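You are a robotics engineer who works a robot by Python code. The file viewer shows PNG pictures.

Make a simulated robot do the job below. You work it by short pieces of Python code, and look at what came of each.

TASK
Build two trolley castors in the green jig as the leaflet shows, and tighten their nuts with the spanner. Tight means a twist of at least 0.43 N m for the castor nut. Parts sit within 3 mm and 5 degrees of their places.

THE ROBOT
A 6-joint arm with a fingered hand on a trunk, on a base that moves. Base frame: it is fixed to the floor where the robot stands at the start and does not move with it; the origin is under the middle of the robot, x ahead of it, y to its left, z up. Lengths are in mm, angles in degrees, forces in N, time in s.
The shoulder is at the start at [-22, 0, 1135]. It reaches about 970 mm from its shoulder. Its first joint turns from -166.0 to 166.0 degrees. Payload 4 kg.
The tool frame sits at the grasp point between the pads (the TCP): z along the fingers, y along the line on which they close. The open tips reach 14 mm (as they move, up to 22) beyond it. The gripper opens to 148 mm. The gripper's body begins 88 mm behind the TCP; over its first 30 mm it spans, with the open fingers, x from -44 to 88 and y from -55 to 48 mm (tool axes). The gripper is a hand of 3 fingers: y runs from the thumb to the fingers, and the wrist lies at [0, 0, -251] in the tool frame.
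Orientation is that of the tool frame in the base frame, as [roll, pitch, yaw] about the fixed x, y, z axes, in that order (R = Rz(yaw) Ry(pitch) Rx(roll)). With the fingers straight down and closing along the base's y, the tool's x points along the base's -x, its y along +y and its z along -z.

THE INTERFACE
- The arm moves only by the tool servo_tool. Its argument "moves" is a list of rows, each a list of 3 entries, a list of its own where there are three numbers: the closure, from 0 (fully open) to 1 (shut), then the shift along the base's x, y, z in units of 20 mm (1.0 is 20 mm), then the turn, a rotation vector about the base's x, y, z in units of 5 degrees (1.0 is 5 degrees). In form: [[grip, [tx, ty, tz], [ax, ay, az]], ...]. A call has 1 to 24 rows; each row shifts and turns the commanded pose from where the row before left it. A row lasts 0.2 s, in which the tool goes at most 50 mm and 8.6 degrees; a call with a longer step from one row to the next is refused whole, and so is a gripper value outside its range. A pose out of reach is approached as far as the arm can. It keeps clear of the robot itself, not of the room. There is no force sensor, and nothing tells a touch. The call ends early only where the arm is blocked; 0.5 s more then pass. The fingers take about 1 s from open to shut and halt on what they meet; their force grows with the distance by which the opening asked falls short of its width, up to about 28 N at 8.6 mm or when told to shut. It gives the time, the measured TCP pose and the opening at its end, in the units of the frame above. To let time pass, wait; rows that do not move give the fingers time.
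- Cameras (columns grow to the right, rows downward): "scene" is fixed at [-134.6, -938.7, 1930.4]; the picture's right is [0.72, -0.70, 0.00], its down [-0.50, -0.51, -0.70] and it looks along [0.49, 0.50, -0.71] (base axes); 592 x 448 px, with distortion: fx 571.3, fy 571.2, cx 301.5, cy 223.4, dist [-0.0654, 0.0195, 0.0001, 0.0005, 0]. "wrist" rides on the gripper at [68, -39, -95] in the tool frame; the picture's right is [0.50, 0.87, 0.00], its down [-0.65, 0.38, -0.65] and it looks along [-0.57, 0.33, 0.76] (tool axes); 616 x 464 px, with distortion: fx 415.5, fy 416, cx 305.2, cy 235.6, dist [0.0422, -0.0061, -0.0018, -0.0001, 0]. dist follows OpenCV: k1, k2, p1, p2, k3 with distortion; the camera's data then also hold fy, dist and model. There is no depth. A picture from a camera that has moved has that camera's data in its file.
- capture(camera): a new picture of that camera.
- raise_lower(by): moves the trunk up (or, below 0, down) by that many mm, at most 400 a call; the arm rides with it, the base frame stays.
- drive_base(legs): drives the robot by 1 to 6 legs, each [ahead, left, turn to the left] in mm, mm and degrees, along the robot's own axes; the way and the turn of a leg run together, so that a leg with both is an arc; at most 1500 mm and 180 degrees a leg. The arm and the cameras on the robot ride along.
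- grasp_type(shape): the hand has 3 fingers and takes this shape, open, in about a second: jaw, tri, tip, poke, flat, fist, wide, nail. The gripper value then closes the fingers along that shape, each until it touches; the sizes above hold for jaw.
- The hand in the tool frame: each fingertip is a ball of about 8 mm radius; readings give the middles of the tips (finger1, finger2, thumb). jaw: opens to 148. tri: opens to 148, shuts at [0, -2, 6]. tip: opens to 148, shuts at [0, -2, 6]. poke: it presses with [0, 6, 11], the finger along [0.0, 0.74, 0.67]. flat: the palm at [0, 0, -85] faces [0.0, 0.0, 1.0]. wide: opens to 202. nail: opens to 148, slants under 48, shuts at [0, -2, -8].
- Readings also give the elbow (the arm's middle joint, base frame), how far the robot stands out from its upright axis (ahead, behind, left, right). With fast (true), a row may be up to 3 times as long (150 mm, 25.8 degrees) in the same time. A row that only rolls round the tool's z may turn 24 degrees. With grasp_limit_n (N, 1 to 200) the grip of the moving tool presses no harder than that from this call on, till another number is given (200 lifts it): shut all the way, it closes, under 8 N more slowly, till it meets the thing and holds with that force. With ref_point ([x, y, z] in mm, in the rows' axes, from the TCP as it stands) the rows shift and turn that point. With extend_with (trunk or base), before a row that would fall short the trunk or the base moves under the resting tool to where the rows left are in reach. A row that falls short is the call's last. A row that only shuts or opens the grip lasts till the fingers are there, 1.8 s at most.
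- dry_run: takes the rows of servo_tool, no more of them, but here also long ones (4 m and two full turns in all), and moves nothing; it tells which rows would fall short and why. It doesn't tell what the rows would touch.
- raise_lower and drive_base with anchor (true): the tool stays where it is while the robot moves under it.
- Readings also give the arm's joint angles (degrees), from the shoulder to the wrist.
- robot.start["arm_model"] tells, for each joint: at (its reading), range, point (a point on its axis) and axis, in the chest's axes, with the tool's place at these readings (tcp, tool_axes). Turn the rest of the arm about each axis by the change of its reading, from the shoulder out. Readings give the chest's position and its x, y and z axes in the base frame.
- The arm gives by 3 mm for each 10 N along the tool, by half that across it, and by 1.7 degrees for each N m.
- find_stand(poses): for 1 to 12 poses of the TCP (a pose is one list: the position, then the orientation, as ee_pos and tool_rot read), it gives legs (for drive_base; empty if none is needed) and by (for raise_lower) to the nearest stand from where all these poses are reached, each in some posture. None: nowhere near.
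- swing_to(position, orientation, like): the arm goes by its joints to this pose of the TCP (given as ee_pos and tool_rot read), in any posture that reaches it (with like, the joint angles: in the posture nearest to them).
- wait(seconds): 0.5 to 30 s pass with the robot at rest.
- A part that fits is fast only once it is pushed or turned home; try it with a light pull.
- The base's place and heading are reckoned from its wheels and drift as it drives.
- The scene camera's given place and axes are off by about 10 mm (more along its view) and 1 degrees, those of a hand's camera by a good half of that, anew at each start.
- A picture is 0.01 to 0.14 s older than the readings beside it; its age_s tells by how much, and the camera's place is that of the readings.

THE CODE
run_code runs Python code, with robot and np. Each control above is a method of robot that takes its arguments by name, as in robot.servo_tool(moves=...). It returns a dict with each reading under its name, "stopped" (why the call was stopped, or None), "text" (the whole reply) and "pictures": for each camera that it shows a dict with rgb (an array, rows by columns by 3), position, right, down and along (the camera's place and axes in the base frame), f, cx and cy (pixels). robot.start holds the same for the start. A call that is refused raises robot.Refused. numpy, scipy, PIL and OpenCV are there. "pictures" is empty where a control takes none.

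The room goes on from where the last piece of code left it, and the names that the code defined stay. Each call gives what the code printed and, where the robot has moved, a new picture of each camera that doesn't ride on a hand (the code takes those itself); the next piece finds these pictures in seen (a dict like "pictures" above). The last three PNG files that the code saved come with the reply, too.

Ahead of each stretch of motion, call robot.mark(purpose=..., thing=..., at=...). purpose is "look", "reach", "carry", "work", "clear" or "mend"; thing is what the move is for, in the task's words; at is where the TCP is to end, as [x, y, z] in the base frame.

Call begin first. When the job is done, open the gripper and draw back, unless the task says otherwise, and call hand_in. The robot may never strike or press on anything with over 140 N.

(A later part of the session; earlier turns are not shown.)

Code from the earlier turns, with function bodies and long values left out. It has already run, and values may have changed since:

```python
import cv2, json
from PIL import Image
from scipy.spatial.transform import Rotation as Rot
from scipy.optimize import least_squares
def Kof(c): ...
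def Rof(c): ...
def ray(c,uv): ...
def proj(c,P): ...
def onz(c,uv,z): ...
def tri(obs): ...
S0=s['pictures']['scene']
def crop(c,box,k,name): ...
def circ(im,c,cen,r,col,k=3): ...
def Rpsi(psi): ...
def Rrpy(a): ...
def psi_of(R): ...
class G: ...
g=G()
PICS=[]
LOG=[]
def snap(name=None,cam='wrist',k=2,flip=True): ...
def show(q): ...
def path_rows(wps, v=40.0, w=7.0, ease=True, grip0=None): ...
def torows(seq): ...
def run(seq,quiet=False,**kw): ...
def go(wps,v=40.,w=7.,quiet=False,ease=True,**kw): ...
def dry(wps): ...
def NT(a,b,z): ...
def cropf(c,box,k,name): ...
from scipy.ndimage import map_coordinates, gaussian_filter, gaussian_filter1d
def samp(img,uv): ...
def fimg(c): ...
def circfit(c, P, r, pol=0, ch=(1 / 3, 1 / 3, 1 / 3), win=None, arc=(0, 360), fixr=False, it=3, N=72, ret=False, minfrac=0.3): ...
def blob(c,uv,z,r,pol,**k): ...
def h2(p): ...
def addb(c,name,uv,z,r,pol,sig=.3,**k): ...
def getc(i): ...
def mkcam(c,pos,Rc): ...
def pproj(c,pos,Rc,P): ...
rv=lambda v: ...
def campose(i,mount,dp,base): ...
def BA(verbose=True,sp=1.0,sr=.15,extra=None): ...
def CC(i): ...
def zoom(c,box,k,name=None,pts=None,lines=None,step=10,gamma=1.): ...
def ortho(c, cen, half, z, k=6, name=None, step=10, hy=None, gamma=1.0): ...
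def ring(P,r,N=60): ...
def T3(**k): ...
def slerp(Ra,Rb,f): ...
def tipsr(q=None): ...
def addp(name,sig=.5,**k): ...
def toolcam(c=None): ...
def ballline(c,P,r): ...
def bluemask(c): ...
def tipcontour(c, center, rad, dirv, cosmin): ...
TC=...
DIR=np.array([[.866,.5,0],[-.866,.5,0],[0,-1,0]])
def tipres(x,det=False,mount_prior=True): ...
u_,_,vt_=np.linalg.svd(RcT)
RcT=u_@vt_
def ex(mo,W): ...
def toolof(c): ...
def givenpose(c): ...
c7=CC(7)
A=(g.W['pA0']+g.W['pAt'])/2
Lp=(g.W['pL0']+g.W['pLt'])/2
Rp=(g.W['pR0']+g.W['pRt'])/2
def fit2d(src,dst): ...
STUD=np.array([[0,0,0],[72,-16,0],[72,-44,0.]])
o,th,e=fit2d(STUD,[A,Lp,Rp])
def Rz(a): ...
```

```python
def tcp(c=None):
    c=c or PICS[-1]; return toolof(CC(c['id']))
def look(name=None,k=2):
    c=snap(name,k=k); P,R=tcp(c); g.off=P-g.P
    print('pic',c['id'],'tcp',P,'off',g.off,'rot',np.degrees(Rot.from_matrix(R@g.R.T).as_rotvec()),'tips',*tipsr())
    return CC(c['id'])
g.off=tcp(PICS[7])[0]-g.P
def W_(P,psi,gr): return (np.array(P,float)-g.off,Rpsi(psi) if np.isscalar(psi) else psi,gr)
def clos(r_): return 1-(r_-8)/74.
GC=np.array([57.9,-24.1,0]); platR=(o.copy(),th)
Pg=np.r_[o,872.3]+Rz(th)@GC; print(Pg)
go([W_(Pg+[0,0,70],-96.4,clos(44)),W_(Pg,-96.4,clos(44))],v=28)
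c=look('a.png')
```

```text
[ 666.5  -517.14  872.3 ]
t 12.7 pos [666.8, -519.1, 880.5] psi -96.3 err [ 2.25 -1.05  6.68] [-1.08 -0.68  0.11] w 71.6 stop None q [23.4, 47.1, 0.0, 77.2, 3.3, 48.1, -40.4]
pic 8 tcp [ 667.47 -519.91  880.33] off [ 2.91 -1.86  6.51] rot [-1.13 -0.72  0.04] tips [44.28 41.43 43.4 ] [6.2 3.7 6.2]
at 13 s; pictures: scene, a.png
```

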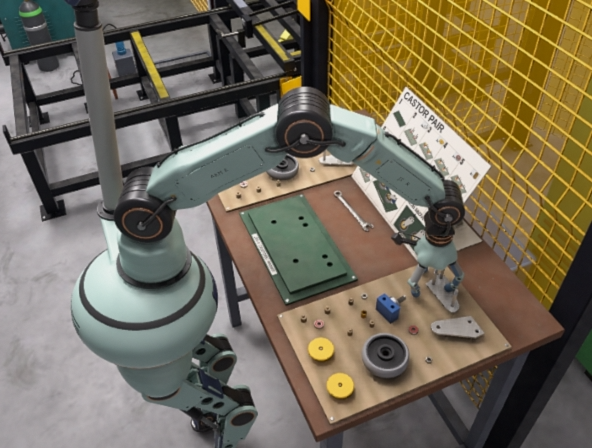

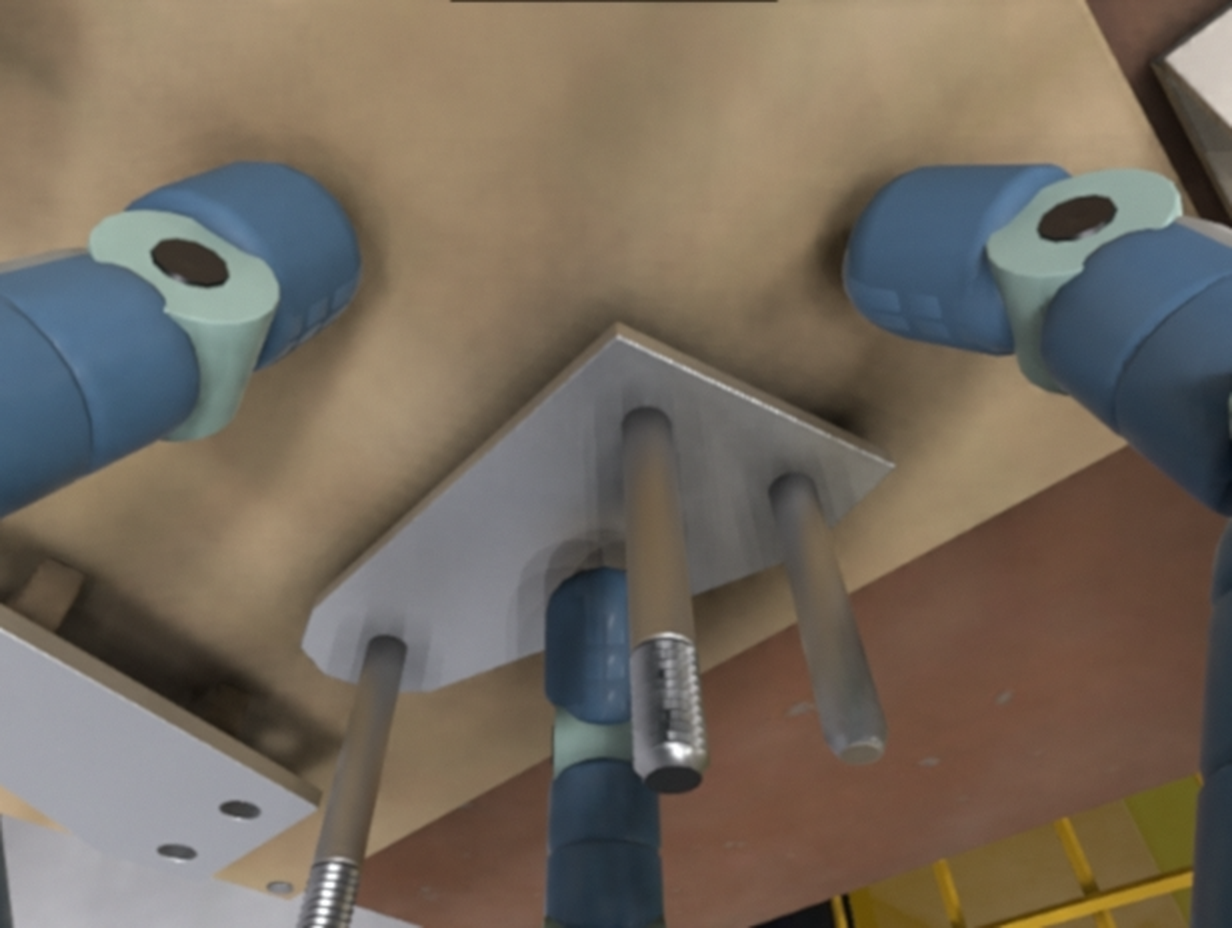

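```python
PL=np.array([[84,-4],[3.65,15.5],[-8.4,13.8],[-14.8,6.5],[-15.6,-3.5],[-11,-12.5],[60,-56],[84,-56],[84,-4]])
def platelines(c,P,R,top=True):
    Lz=[proj(c,P+np.c_[PL,0*PL[:,0]]@R.T)]
    for sd,h in zip(STUD,(56.5,56.5,47)):
        Lz.append(proj(c,P+ring(sd,3.8)@R.T));Lz.append(proj(c,P+ring(sd+[0,0,h],3)@R.T))
    return Lz
c=CC(8)
zoom(c,(0,0,616,464),2.4,'a.png',lines=platelines(c,np.r_[o,865.6],Rz(th))+[(ballline(toolcam(),np.array(p),8),(255,0,0)) for p in PICS[8]['tips']],step=50)
print(o,th,Pg,g.P,PICS[8]['position'],c['position'])
```

```text
[ 627.93 -566.59] 74.64346496057578 [ 666.5  -517.14  872.3 ] [ 664.55 -518.05  873.82] [ 635.  -446.6  973.5] [ 638.38 -455.32  966.16]
at 13 s; pictures: a.png
```

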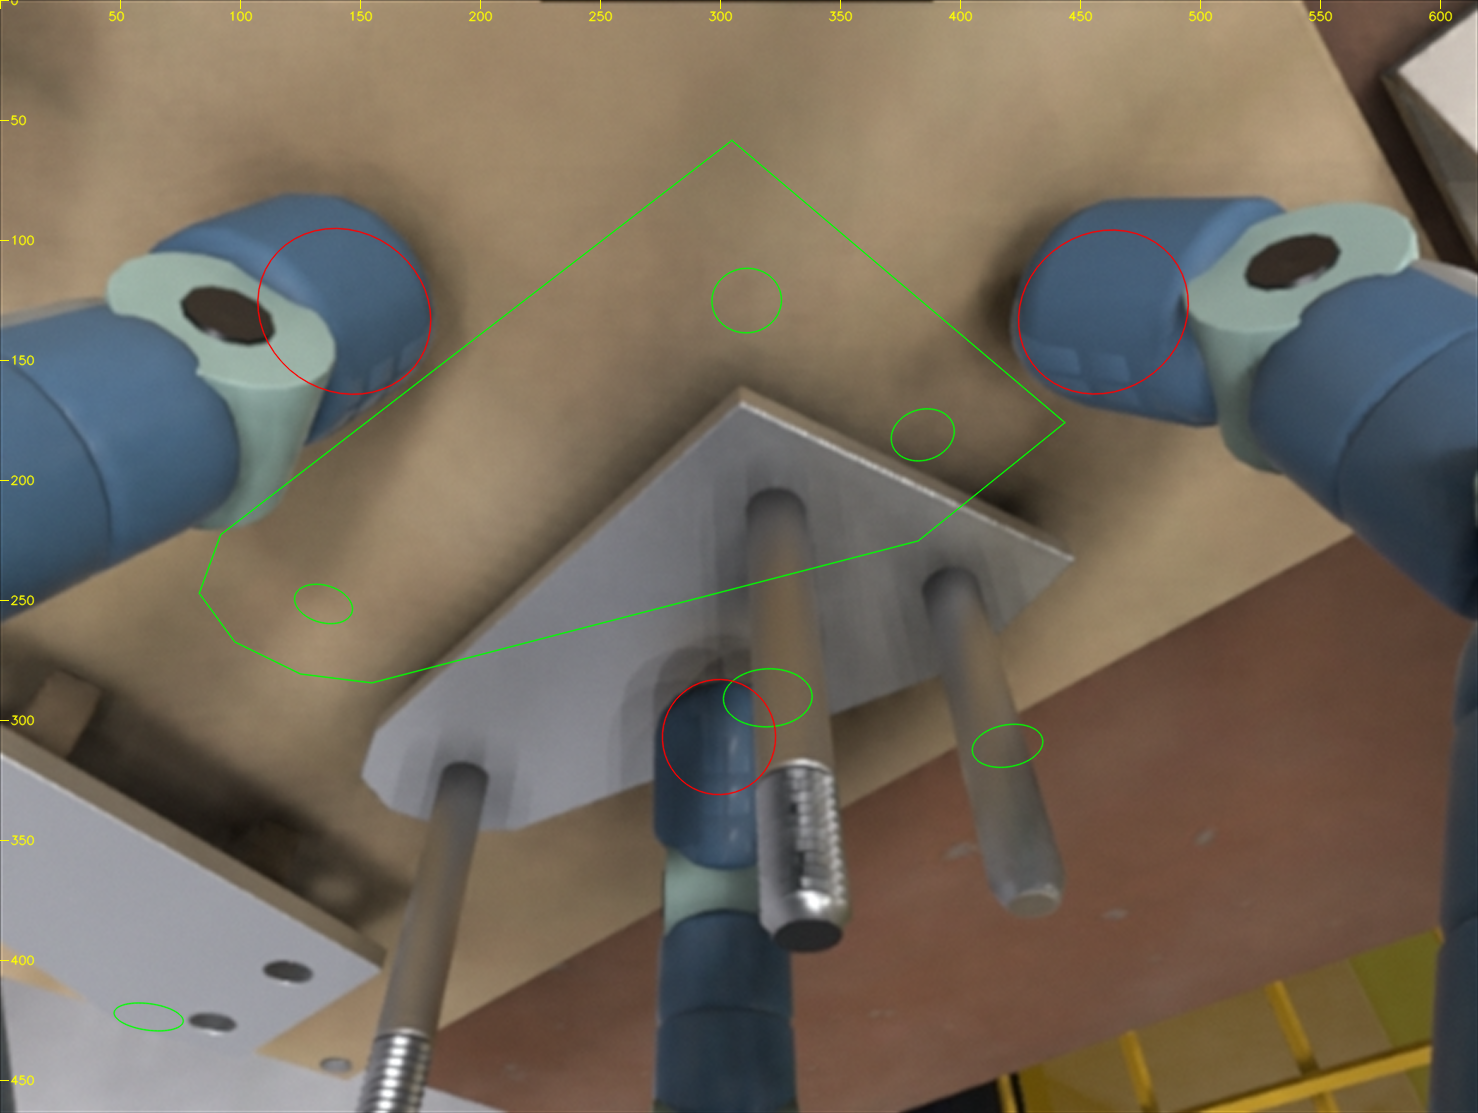

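```python
for k in('tL','tR','rBR','leafBR'): print(k,proj(c,g.W[k]))
print('seen', (288/2.4,971/2.4),(212/2.4,1022/2.4),(335/2.4,1064/2.4))
S1=seen['scene']
a=zoom(S0,(380,220,500,345),7);b=zoom(S1,(380,220,500,345),7)
Image.fromarray(np.hstack([a,b])).save('a.png')
for nm,uv in dict(c1=(309,168),c2=(447.5,233),A=(193,322),L=(323.5,213),R=(396,245)).items(): print(nm,onz(c,uv,865.6))
print(LOG[-1][2]['text'])
```

```text
tL [[118.79 399.54]]
tR [[ 87.41 421.  ]]
rBR [[139.59 438.36]]
leafBR [[583.6  19.9]]
seen (120.0, 404.58333333333337) (88.33333333333334, 425.83333333333337) (139.58333333333334, 443.33333333333337)
c1 [ 667.52 -513.54  865.6 ]
c2 [ 719.17 -518.12  865.6 ]
A [ 655.25 -597.39  865.6 ]
L [ 678.48 -526.64  865.6 ]
R [ 706.72 -529.34  865.6 ]
time: 12.7
ee_pos: [666.8, -519.1, 880.5]
tool_rot: [179.2, 1.0, 83.7]
width: 71.6
shape: jaw
fingertips: [[38.2, 22.4, 6.2], [-36.0, 20.5, 3.7], [-0.1, -43.4, 6.2]]
joint angles: [23.4, 47.1, 0.0, 77.2, 3.3, 48.1, -40.4]
elbow: [464.0, -308.8, 1326.6]
joints allow a turn about the tool's z of: [210.0, -130.0]
trunk travel left (down, up): [-284.0, 33.0]
robot x, y, heading: [243.9, -94.2, -21.5]
stands out: [603.0, 271.0, 360.0, 304.0]
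chest position: [199.3, -75.6, 1139.3]
chest axes: [[0.9249, -0.3604, -0.1211], [0.363, 0.9318, -0.0005], [0.113, -0.0435, 0.9926]]
at 13 s; pictures: a.png
```

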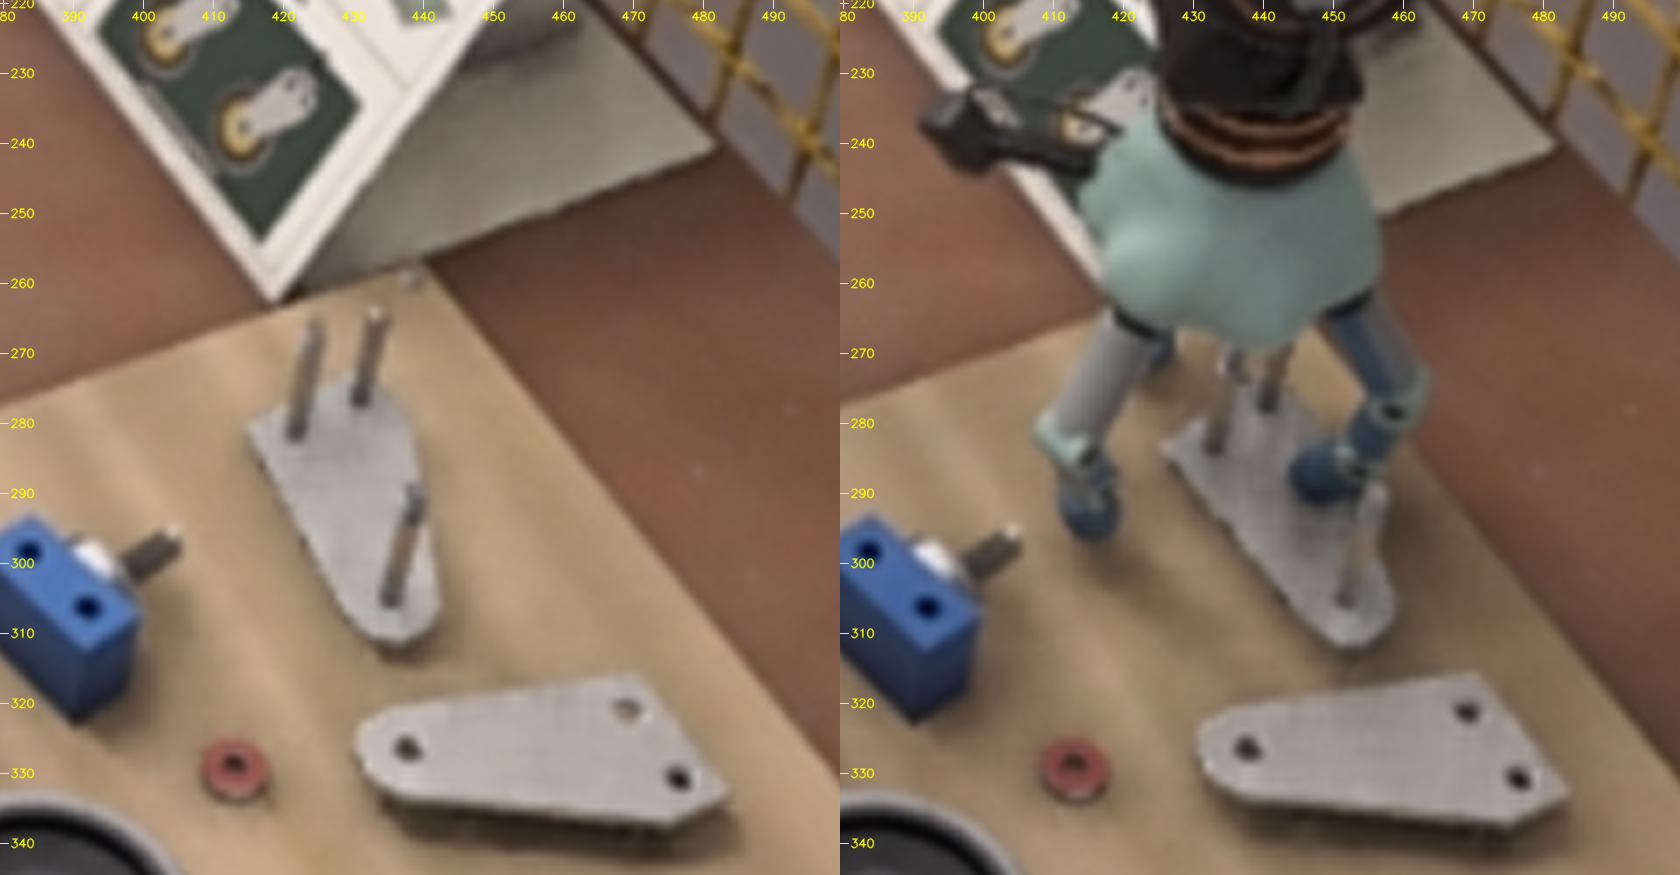

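```python
print(PICS[8]['age_s'])
c=look()
print(PICS[-1]['age_s'],PICS[-1]['position'],PICS[8]['position'])
d=np.abs(PICS[-1]['rgb'].astype(int)-PICS[8]['rgb']).astype(np.uint8); print(d.mean())
zoom(c,(0,0,616,464),2,'b.png',pts=proj(c,[g.W[k] for k in('tL','tR','rBR','leafBR')]),step=50)
robot.mark(purpose='mend',thing='right fork plate',at=[666,-517,893])
go([(g.P+[0,0,20],g.R,g.grip)],v=12)
c=look()
zoom(c,(0,0,616,464),2,'a.png',pts=proj(c,[g.W[k] for k in('tL','tR','rBR','leafBR')]),step=50)
```

```text
0.131
pic 9 tcp [ 667.47 -519.91  880.33] off [ 2.91 -1.86  6.51] rot [-1.13 -0.72  0.04] tips [44.28 41.43 43.4 ] [6.2 3.7 6.2]
0.131 [ 635.  -446.6  973.5] [ 635.  -446.6  973.5]
1.9801579526795043
t 13.7 pos [664.3, -517.2, 895.3] psi -96.4 err [-0.25  0.85  1.48] [-0.2   0.02 -0.  ] w 71.6 stop None q [23.4, 45.9, 0.0, 76.6, 3.6, 51.0, -40.5]
pic 10 tcp [ 666.91 -517.33  894.96] off [2.36 0.72 1.14] rot [-0.    0.08  0.1 ] tips [44.28 43.45 43.4 ] [6.2 7.1 6.2]
at 14 s; pictures: scene, b.png, a.png
```

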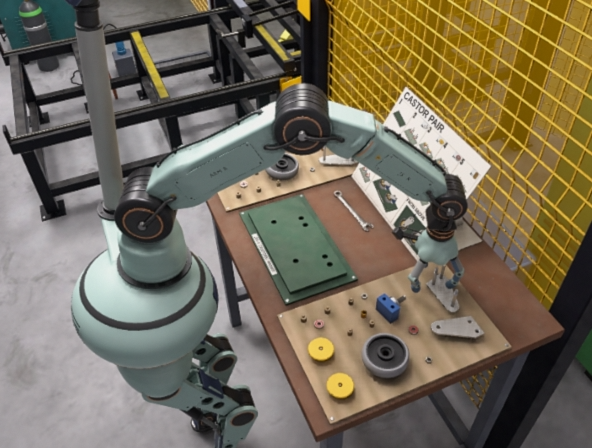

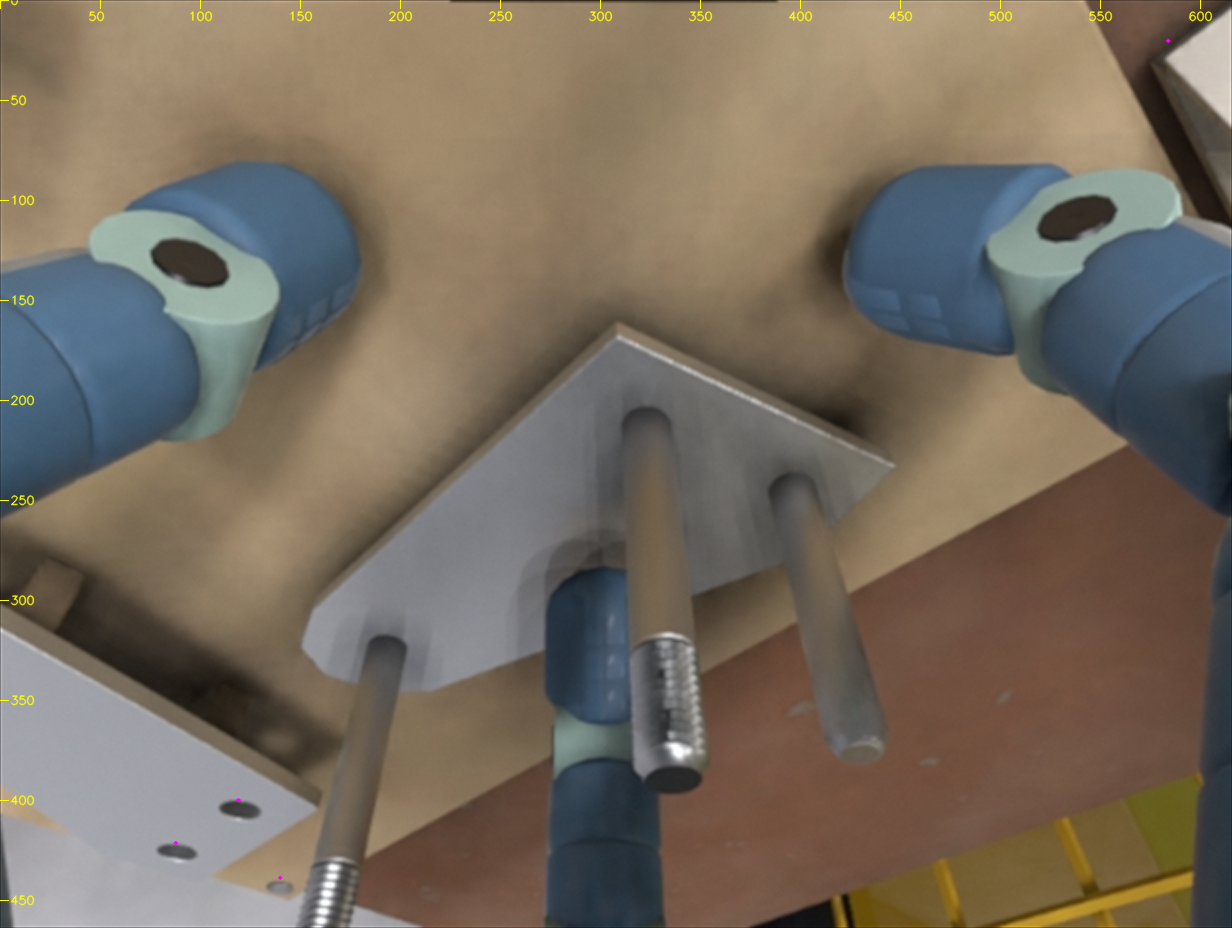

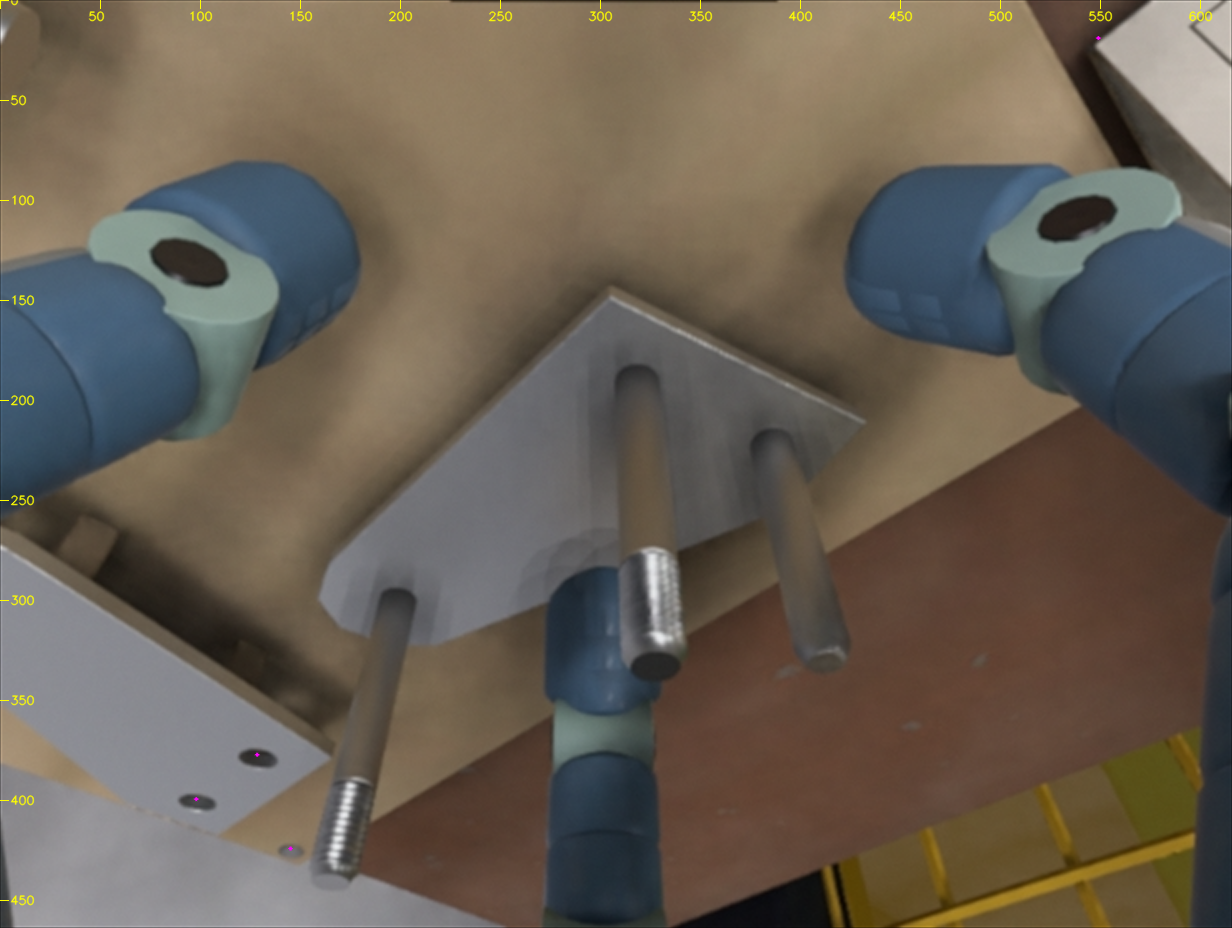

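```python
def fmask(c,lo=.075,hi=9,grow=3):
    m=bluemask(c); m=((m>lo)&(m<hi)).astype(np.uint8)
    m=cv2.morphologyEx(m,cv2.MORPH_OPEN,np.ones((7,7),np.uint8))
    return cv2.dilate(m,np.ones((2*grow+1,2*grow+1),np.uint8))>0
def seg(a,b,N=10,e=.08):
    a=np.array(a,float);b=np.array(b,float);f=np.linspace(e,1-e,N)[:,None];return a+f*(b-a),np.tile((b-a)/np.linalg.norm(b-a),(N,1))
def arc(P,r,a0=0,a1=360,N=24):
    a=np.radians(a0+(np.arange(N)+.5)/N*(a1-a0));return np.array(P,float)+np.c_[r*np.cos(a),r*np.sin(a),0*a],np.c_[-np.sin(a),np.cos(a),0*a]
def azim(cp,P): return np.degrees(np.arctan2(cp[1]-P[1],cp[0]-P[0]))
def cylsil(cp,P,r,z0,z1,N=8):
    d=np.hypot(cp[0]-P[0],cp[1]-P[1]);a=np.radians(azim(cp,P));b=np.arccos(min(r/d,.999));out=[]
    for s_ in(-1,1):
        q=np.array([P[0]+r*np.cos(a+s_*b),P[1]+r*np.sin(a+s_*b),P[2]]);out.append(seg(q+[0,0,z0],q+[0,0,z1],N,0))
    return out
def cat(L): return np.vstack([a for a,b in L]),np.vstack([b for a,b in L])
def efit(cams,model,x0,sig,wins=(5,3,2,1.5),masks=None,thr=2.5,draw=None,k=3,box=None,verbose=True):
    # model(x,cam)->(cam', pts, tangents) in the frame of cam'
    x=np.array(x0,float);x0=x.copy();sig=np.array(sig,float);free=sig>0
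    if masks is None: masks=[fmask(c) for c in cams]
    for win in wins:
        D=[]
        for c,mk in zip(cams,masks):
            cc,P,T=model(x,c);pos=np.array(cc['position']);Rc=Rof(cc)
            uv=pproj(cc,pos,Rc,P);tv=pproj(cc,pos,Rc,P+.05*T)-uv;tv/=np.linalg.norm(tv,axis=1)[:,None]+1e-12;nv=np.c_[-tv[:,1],tv[:,0]]
            ss=np.arange(-win-1.5,win+1.51,.25);V=0
            for o_ in(-.8,0,.8): V=V+samp(fimg(c),uv[:,None]+ss[None,:,None]*nv[:,None]+o_*tv[:,None])/3
            Gd=np.linalg.norm(gaussian_filter1d(V,2.,axis=1,order=1),axis=2)*4
            pk=np.zeros_like(Gd);pk[:,1:-1]=np.where((Gd[:,1:-1]>=Gd[:,:-2])&(Gd[:,1:-1]>=Gd[:,2:]),Gd[:,1:-1],0)
            pk*= (abs(ss)<=win)*np.exp(-.5*(ss/(win*.9))**2)
            j=pk.argmax(1).clip(1,len(ss)-2);i=np.arange(len(P));y0,y1,y2=Gd[i,j-1],Gd[i,j],Gd[i,j+1]
            so=ss[j]+.25*np.clip((y0-y2)/(2*(y0-2*y1+y2)-1e-9),-1,1);tg=uv+so[:,None]*nv
            H,Wd=c['rgb'].shape[:2];ok=(tg[:,0]>3)&(tg[:,0]<Wd-4)&(tg[:,1]>4)&(tg[:,1]<H-4)&(pk.max(1)>0)&(y1>thr)&(((P-pos)@Rc[2])>10)
            if mk is not None: ok&=~mk[tg[:,1].clip(0,H-1).astype(int),tg[:,0].clip(0,Wd-1).astype(int)]
            D.append((c,ok,tg,nv,np.minimum(y1/10,1)**.5))
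        def f(y,det=False):
            xx=x.copy();xx[free]=y;out=[]
            for c,ok,tg,nv,wt in D:
                cc,P,T=model(xx,c);e=((pproj(cc,np.array(cc['position']),Rof(cc),P[ok])-tg[ok])*nv[ok]).sum(1)
                s_=max(.3,win/6);out.append(e if det else wt[ok]*np.sign(e)*np.sqrt(np.log1p((e/s_)**2))*s_/.35)
            return np.concatenate(out) if det else np.r_[np.concatenate(out),(y-x0[free])/sig[free]]
        o=least_squares(f,x[free],x_scale=np.minimum(sig[free],1.),diff_step=None,max_nfev=30);x[free]=o.x
    e=f(o.x,True);sd=np.zeros(len(x));sd[free]=np.sqrt(np.diag(np.linalg.inv(o.jac.T@o.jac)))
    if verbose: print('efit n',len(e),'med %.2f'%np.median(abs(e)),'in %.2f'%np.mean(abs(e)<.7),'x',x,'sd',sd)
    if draw:
        ims=[]
        for c,ok,tg,nv,wt in D:
            cc,P,T=model(x,c);uv=proj(cc,P);ins=(uv[:,0]>0)&(uv[:,0]<c['rgb'].shape[1])&(uv[:,1]>0)&(uv[:,1]<c['rgb'].shape[0])
            bx=box or (max(uv[ins,0].min()-15,0),max(uv[ins,1].min()-15,0),min(uv[ins,0].max()+15,616),min(uv[ins,1].max()+15,464))
            kk=min(1000/(bx[3]-bx[1]),1700/len(D)/(bx[2]-bx[0]),12)
            ims.append(zoom(c,bx,kk,pts=uv[ok],step=20))
        H=max(i.shape[0] for i in ims);Image.fromarray(np.hstack([np.pad(i,((0,H-i.shape[0]),(0,4),(0,0))) for i in ims])).save(draw)
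    g.sd=sd
    return x
def posed(x): return np.array(x[:3]),rv([x[4],x[5],0])@Rz(x[3])
def plate_edges(cp,studs=True,rs=3.8):
    Lz=[]
    for i in(0,5,6,7):
        Lz.append(seg(np.r_[PL[i],0],np.r_[PL[i+1],0],8 if i==6 else 16))
    if studs:
        for sd,h in zip(STUD,(40,40,38)):
            Lz+=cylsil(cp,sd,rs,4,h,10);a=azim(cp,sd);Lz.append(arc(sd,rs,a-70,a+70,8))
        for sd,h,r_ in zip(STUD,(56.7,56.7,47.2),(3.1,3.1,2.3)): Lz.append(arc(sd+[0,0,h],r_,N=10))
    return cat(Lz)
def m_plate(x,c):
    P,R=posed(x);p,T=plate_edges(R.T@(c['position']-P));return c,P+p@R.T,T@R.T
x7=efit([CC(7)],m_plate,[627.9,-566.6,865.6,74.64,0,0],[3,3,3,3,0,0],draw='a.png')
c=CC(10);o2,th2,e=fit2d(STUD,[onz(c,uv,865.8) for uv in[(198.5,299),(318.5,191),(386,222)]]);print(o2,th2,e)
x10=efit([c],m_plate,[*o2,865.6,th2,0,0],[3,3,3,3,0,0],draw='b.png')
```

```text
efit n 155 med 0.22 in 0.86 x [ 627.88 -566.61  866.16   74.47    0.      0.  ] sd [0.04 0.05 0.13 0.04 0.   0.  ]
[ 654.86 -595.78] 84.71043313943171 [[ 0.17  0.23]
 [ 0.03 -0.  ]
 [-0.2  -0.22]]
efit n 145 med 0.31 in 0.80 x [ 654.73 -595.25  866.55   85.01    0.      0.  ] sd [0.04 0.05 0.07 0.04 0.   0.  ]
at 14 s; pictures: a.png, b.png
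```

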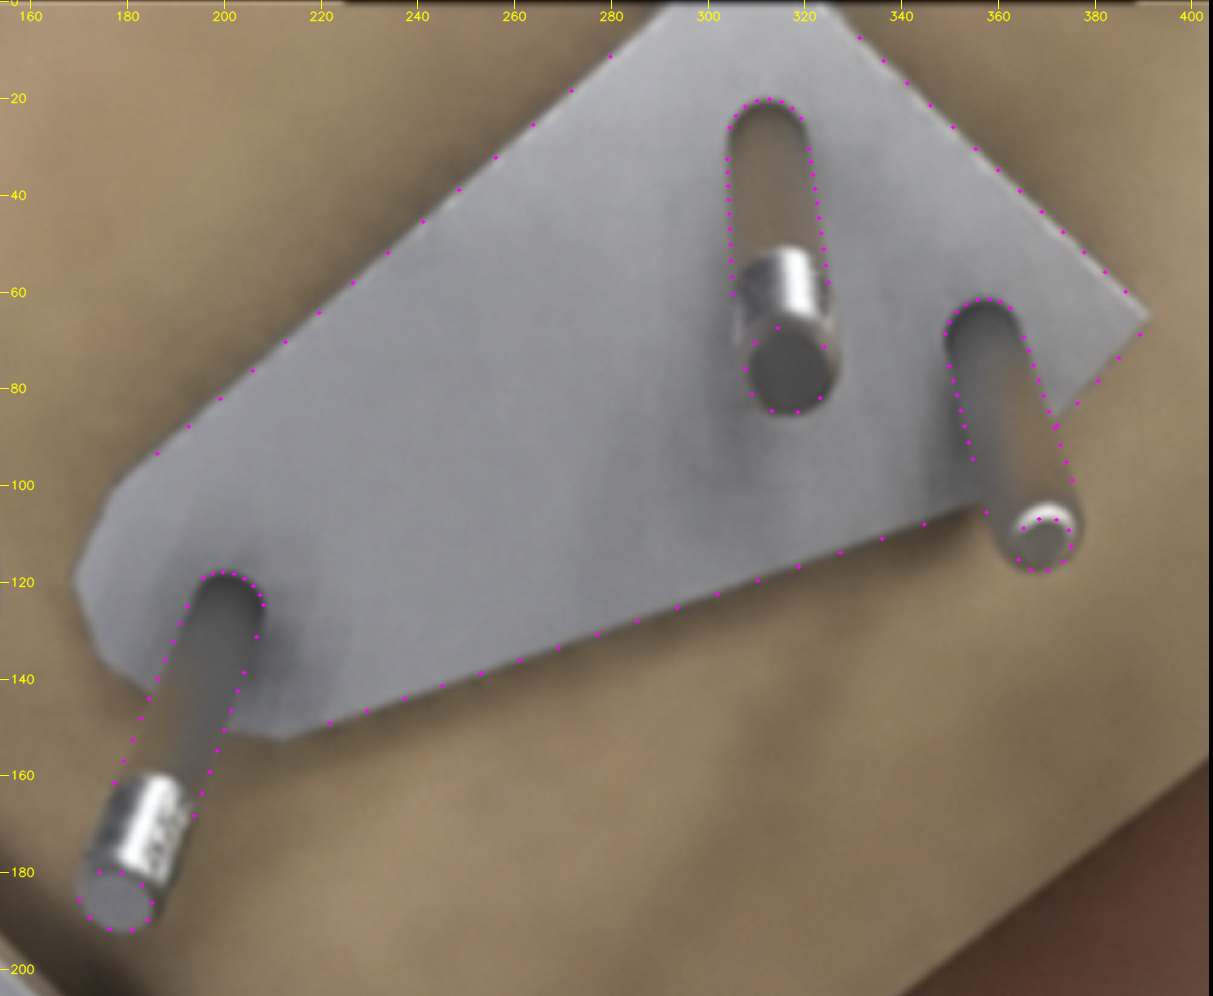

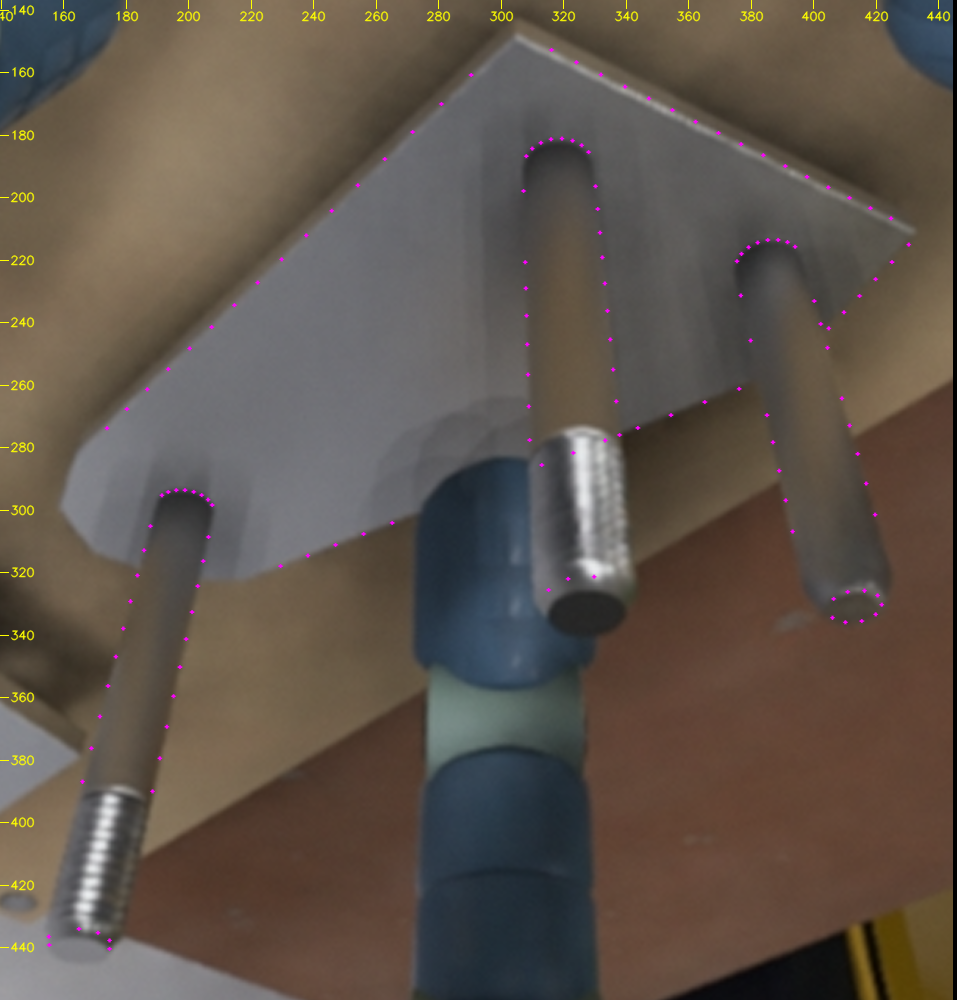

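```python
PM=dict(rs=3.8,h=[57.5,57.5,47.2],rt=[3.1,3.1,2.3],eo=0.)
def plate_edges(cp,studs=True,pm=None,outline=True):
    pm=pm or PM;Lz=[]
    if outline:
      for i in(0,5,6,7):
        a,b=np.r_[PL[i],0],np.r_[PL[i+1],0];d=(b-a)/np.linalg.norm(b-a);nn=np.array([d[1],-d[0],0])
        Lz.append(seg(a+nn*pm['eo'],b+nn*pm['eo'],8 if i==6 else 16))
    if studs:
        for sd,h in zip(STUD,(39,39,38)):
            Lz+=cylsil(cp,sd,pm['rs'],4,h,10);a=azim(cp,sd);Lz.append(arc(sd,pm['rs'],a-70,a+70,8))
        for sd,h,r_ in zip(STUD,pm['h'],pm['rt']): Lz.append(arc(sd+[0,0,h],r_,N=12))
    return cat(Lz)
def m2(x,c):
    pm=dict(rs=x[12],h=[x[13],x[13],x[14]],rt=[x[15],x[15],x[16]],eo=x[17])
    P,R=posed(x[:6] if c['id']==7 else x[6:12]);p,T=plate_edges(R.T@(c['position']-P),pm=pm);return c,P+p@R.T,T@R.T
xx=efit([CC(7),CC(10)],m2,[*x7,*x10,3.8,57.7,47.2,3.,2.3,0],[3,3,3,3,.5,.5]*2+[.3,1,1,.3,.3,.3],draw='a.png',wins=(3,2,1.5))
PM=dict(rs=xx[12],h=[xx[13],xx[13],xx[14]],rt=[xx[15],xx[15],xx[16]],eo=xx[17]);x10=xx[6:12]
c8=CC(8)
x8=efit([c8],m_plate,x10+[1.5,-2,0,0,0,0],[5,5,5,2,2,2],wins=(8,5,3,2,1.5),draw='b.png')
P8,R8=toolof(c8);ball=P8+R8@np.array(PICS[8]['tips'][1]);Pp,Rp=posed(x8);print('ball in plate frame',Rp.T@(ball-Pp))
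```

```text
efit n 321 med 0.17 in 0.88 x [ 627.93 -566.78  865.54   74.42    0.06    0.16  654.65 -595.37  866.46
   84.98    0.2     0.36    3.79   57.44   47.31    2.93    2.26    0.14] sd [0.04 0.05 0.15 0.04 0.07 0.07 0.04 0.09 0.11 0.05 0.06 0.06 0.02 0.1
 0.11 0.03 0.05 0.03]
efit n 144 med 0.16 in 0.89 x [ 655.2  -595.86  867.06   84.89   -0.11    0.04] sd [0.04 0.04 0.06 0.04 0.04 0.05]
ball in plate frame [ 40.22 -25.2   10.62]
at 14 s; pictures: a.png, b.png
```

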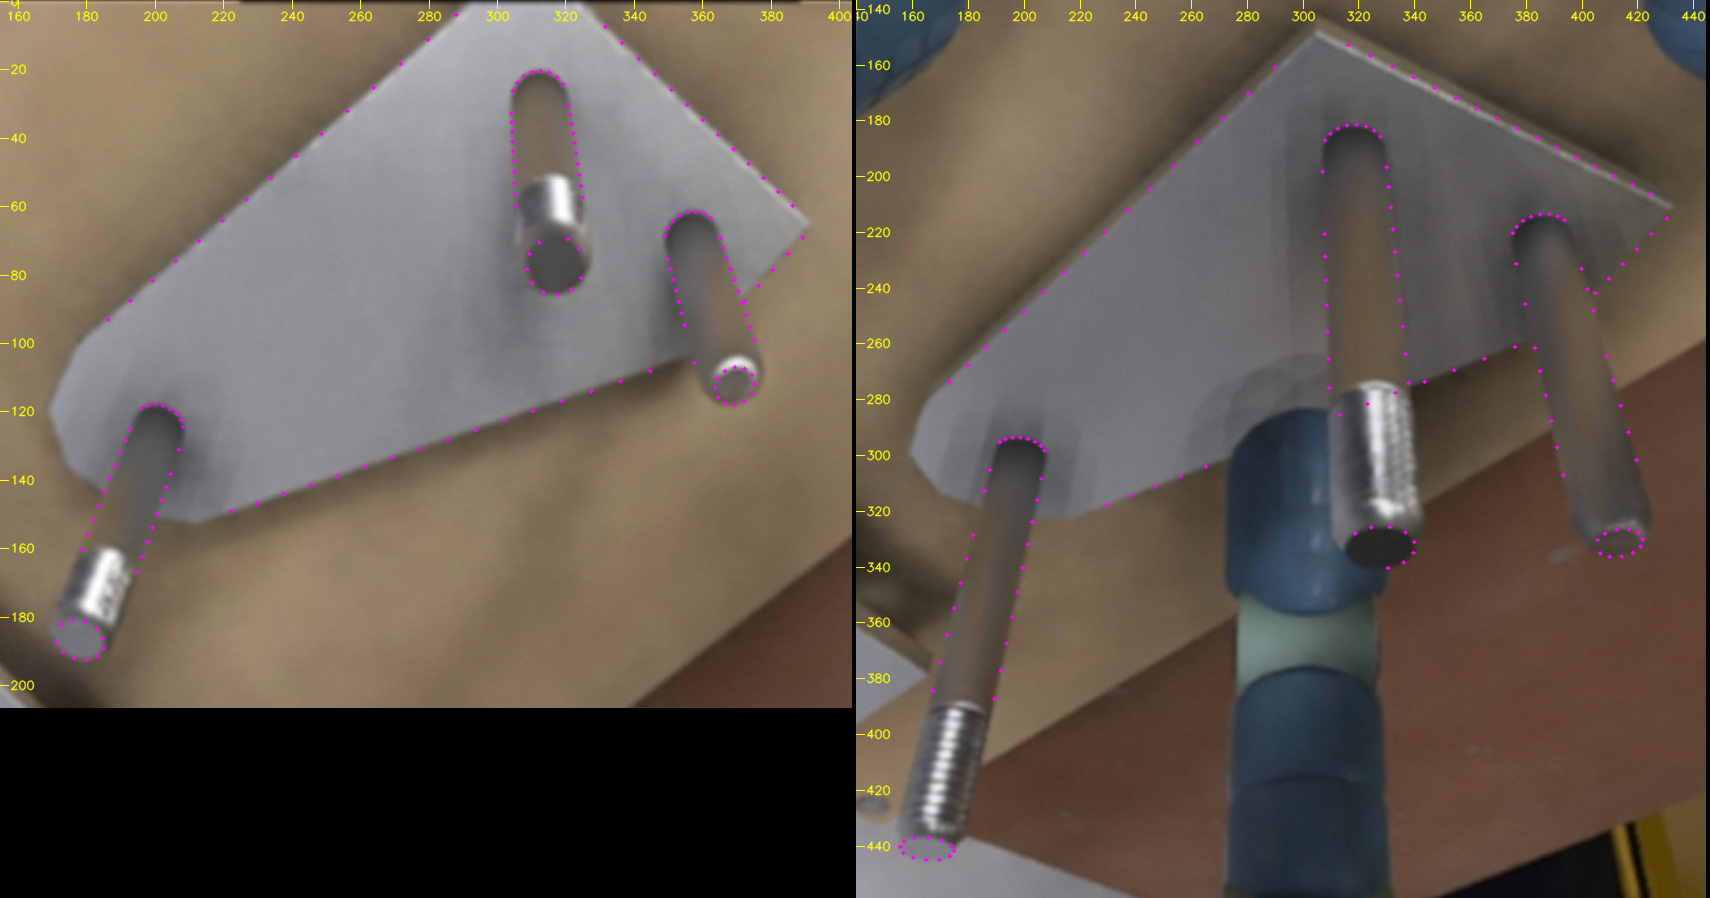

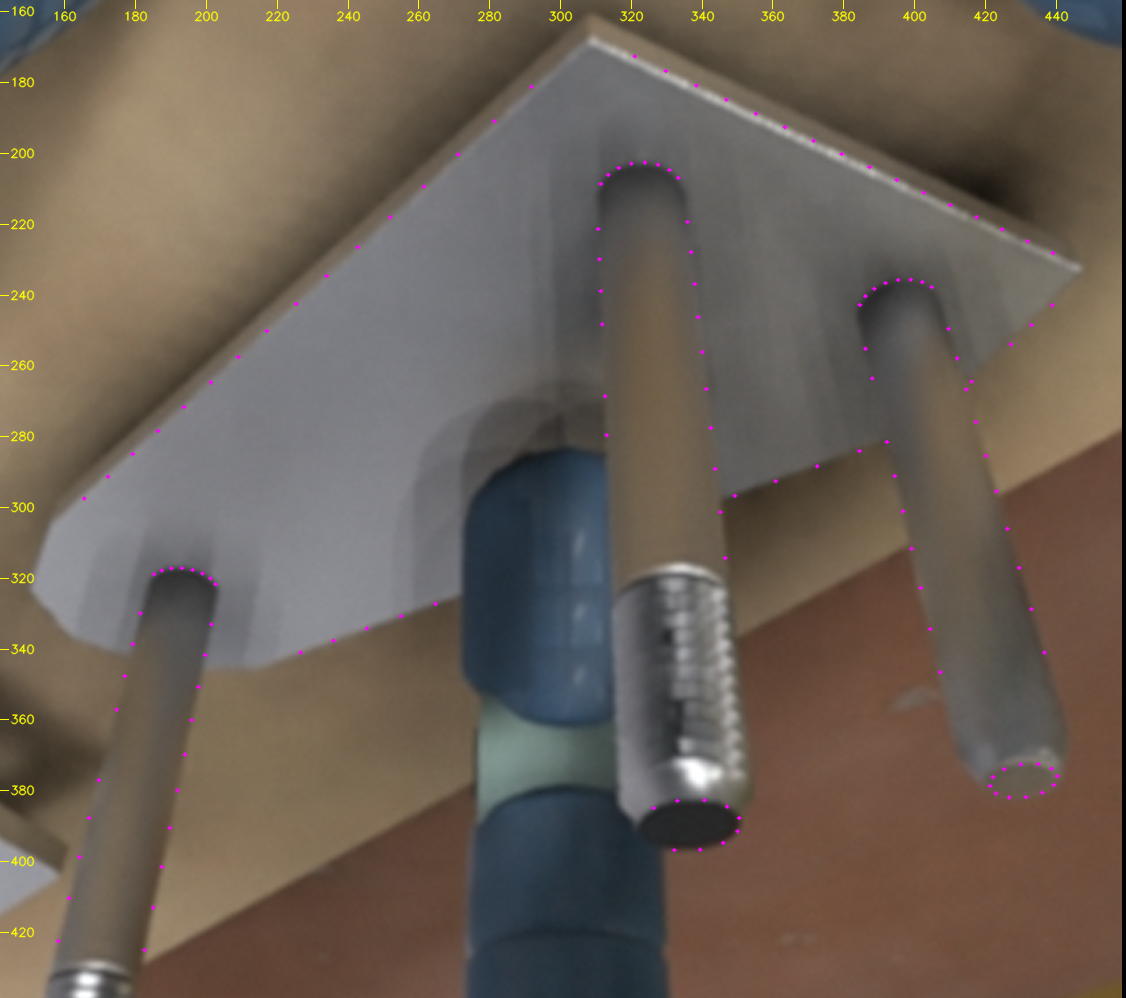

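```python
Pg=np.r_[x10[:2],874.2]+Rz(x10[3])@GC; psi=x10[3]-21-150; print(Pg,psi)
robot.mark(purpose='reach',thing='right fork plate',at=[float(v) for v in Pg])
go([W_(Pg+[0,0,18],psi,g.grip)],v=14,w=5)
c=look()
x=efit([c],m_plate,x10,[3,3,3,3,0,0]);Pg=np.r_[x[:2],x[2]+7.8]+Rz(x[3])@GC;print(Pg)
go([W_(Pg,psi,g.grip)],v=8)
c=look('a.png')
x=efit([c],m_plate,x10,[3,3,3,3,1,1]);Pp,Rp=posed(x);print(Rp.T@(tcp()[0]-Pp))
```

```text
[ 683.73 -539.81  874.2 ] -86.0223947666481
t 15.0 pos [682.7, -540.4, 892.7] psi -86.0 err [1.33 0.13 1.64] [0.1  0.01 0.02] w 72.0 stop None q [23.8, 50.7, 0.0, 67.3, 3.5, 55.7, -50.8]
pic 11 tcp [ 683.3  -540.67  891.27] off [ 1.92 -0.14  0.21] rot [ 0.17  0.05 -0.1 ] tips [44.28 43.77 43.4 ] [6.2 6.1 6.2]
efit n 165 med 0.28 in 0.79 x [ 654.16 -595.87  865.72   84.9     0.2     0.36] sd [0.03 0.03 0.04 0.03 0.   0.  ]
[ 683.31 -540.34  873.52]
t 16.3 pos [683.5, -539.8, 875.2] psi -86.2 err [2.12 0.4  1.89] [ 0.1   0.01 -0.18] w 72.0 stop None q [23.6, 52.3, 0.0, 67.1, 3.5, 54.2, -50.7]
pic 12 tcp [ 684.8  -539.59  872.2 ] off [ 3.42  0.61 -1.11] rot [ 0.14  0.06 -0.17] tips [44.28 43.77 43.4 ] [6.2 6.1 6.2]
efit n 154 med 0.29 in 0.78 x [ 654.22 -595.18  864.05   84.84    0.11    0.21] sd [0.03 0.03 0.05 0.03 0.03 0.04]
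[ 58.13 -25.43   8.17]
at 16 s; pictures: scene, a.png
```

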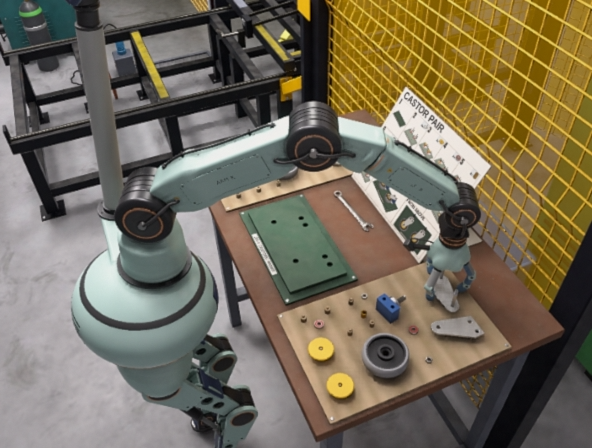

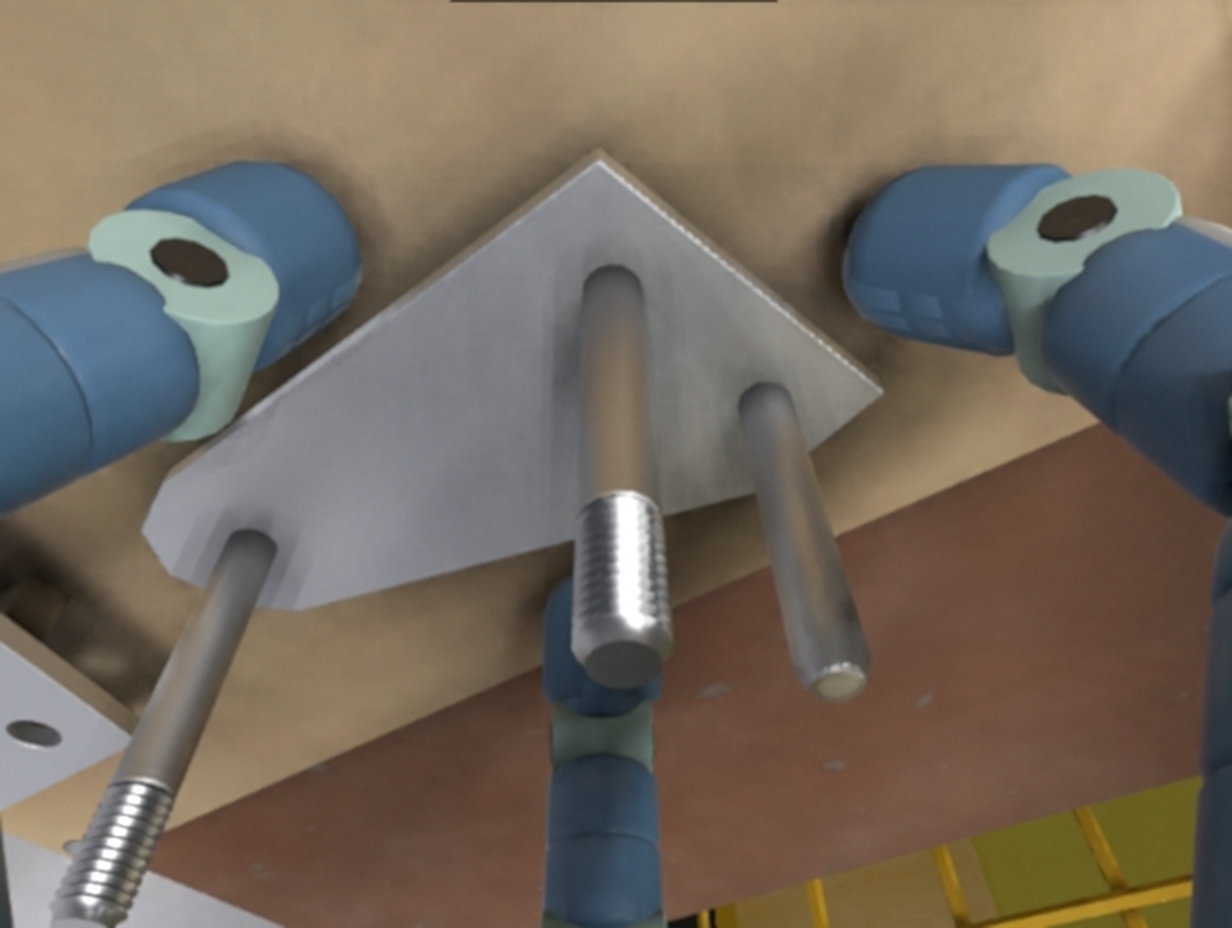

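```python
def grip(v,lim=None,rows=1,quiet=False):
    kw={} if lim is None else dict(grasp_limit_n=lim)
    q=run([(g.P,g.R,v)]*rows,quiet,**kw); return q
grip(1.,20)
c=look('a.png'); print(g.last['fingertips'])
x=efit([c],m_plate,x,[3,3,3,3,3,3]);Pp,Rp=posed(x);print(Rp.T@(tcp()[0]-Pp))
```

```text
t 17.6 pos [683.3, -539.5, 875.4] psi -86.2 err [1.92 0.7  2.09] [ 0.1   0.01 -0.18] w 52.7 stop None q [23.6, 52.3, 0.0, 67.2, 3.5, 54.3, -50.7]
pic 13 tcp [ 684.6  -539.34  872.47] off [ 3.22  0.86 -0.84] rot [ 0.16  0.06 -0.17] tips [31.27 32.06 33.9 ] [4.1 6.1 6.1]
[[27.7, 14.5, 4.1], [-27.9, 15.8, 6.1], [-0.4, -33.9, 6.1]]
efit n 131 med 0.29 in 0.85 x [ 654.4  -595.52  864.51   83.75   -0.26    0.01] sd [0.03 0.03 0.05 0.03 0.04 0.06]
[ 59.1  -23.91   8.23]
at 18 s; pictures: scene, a.png
```

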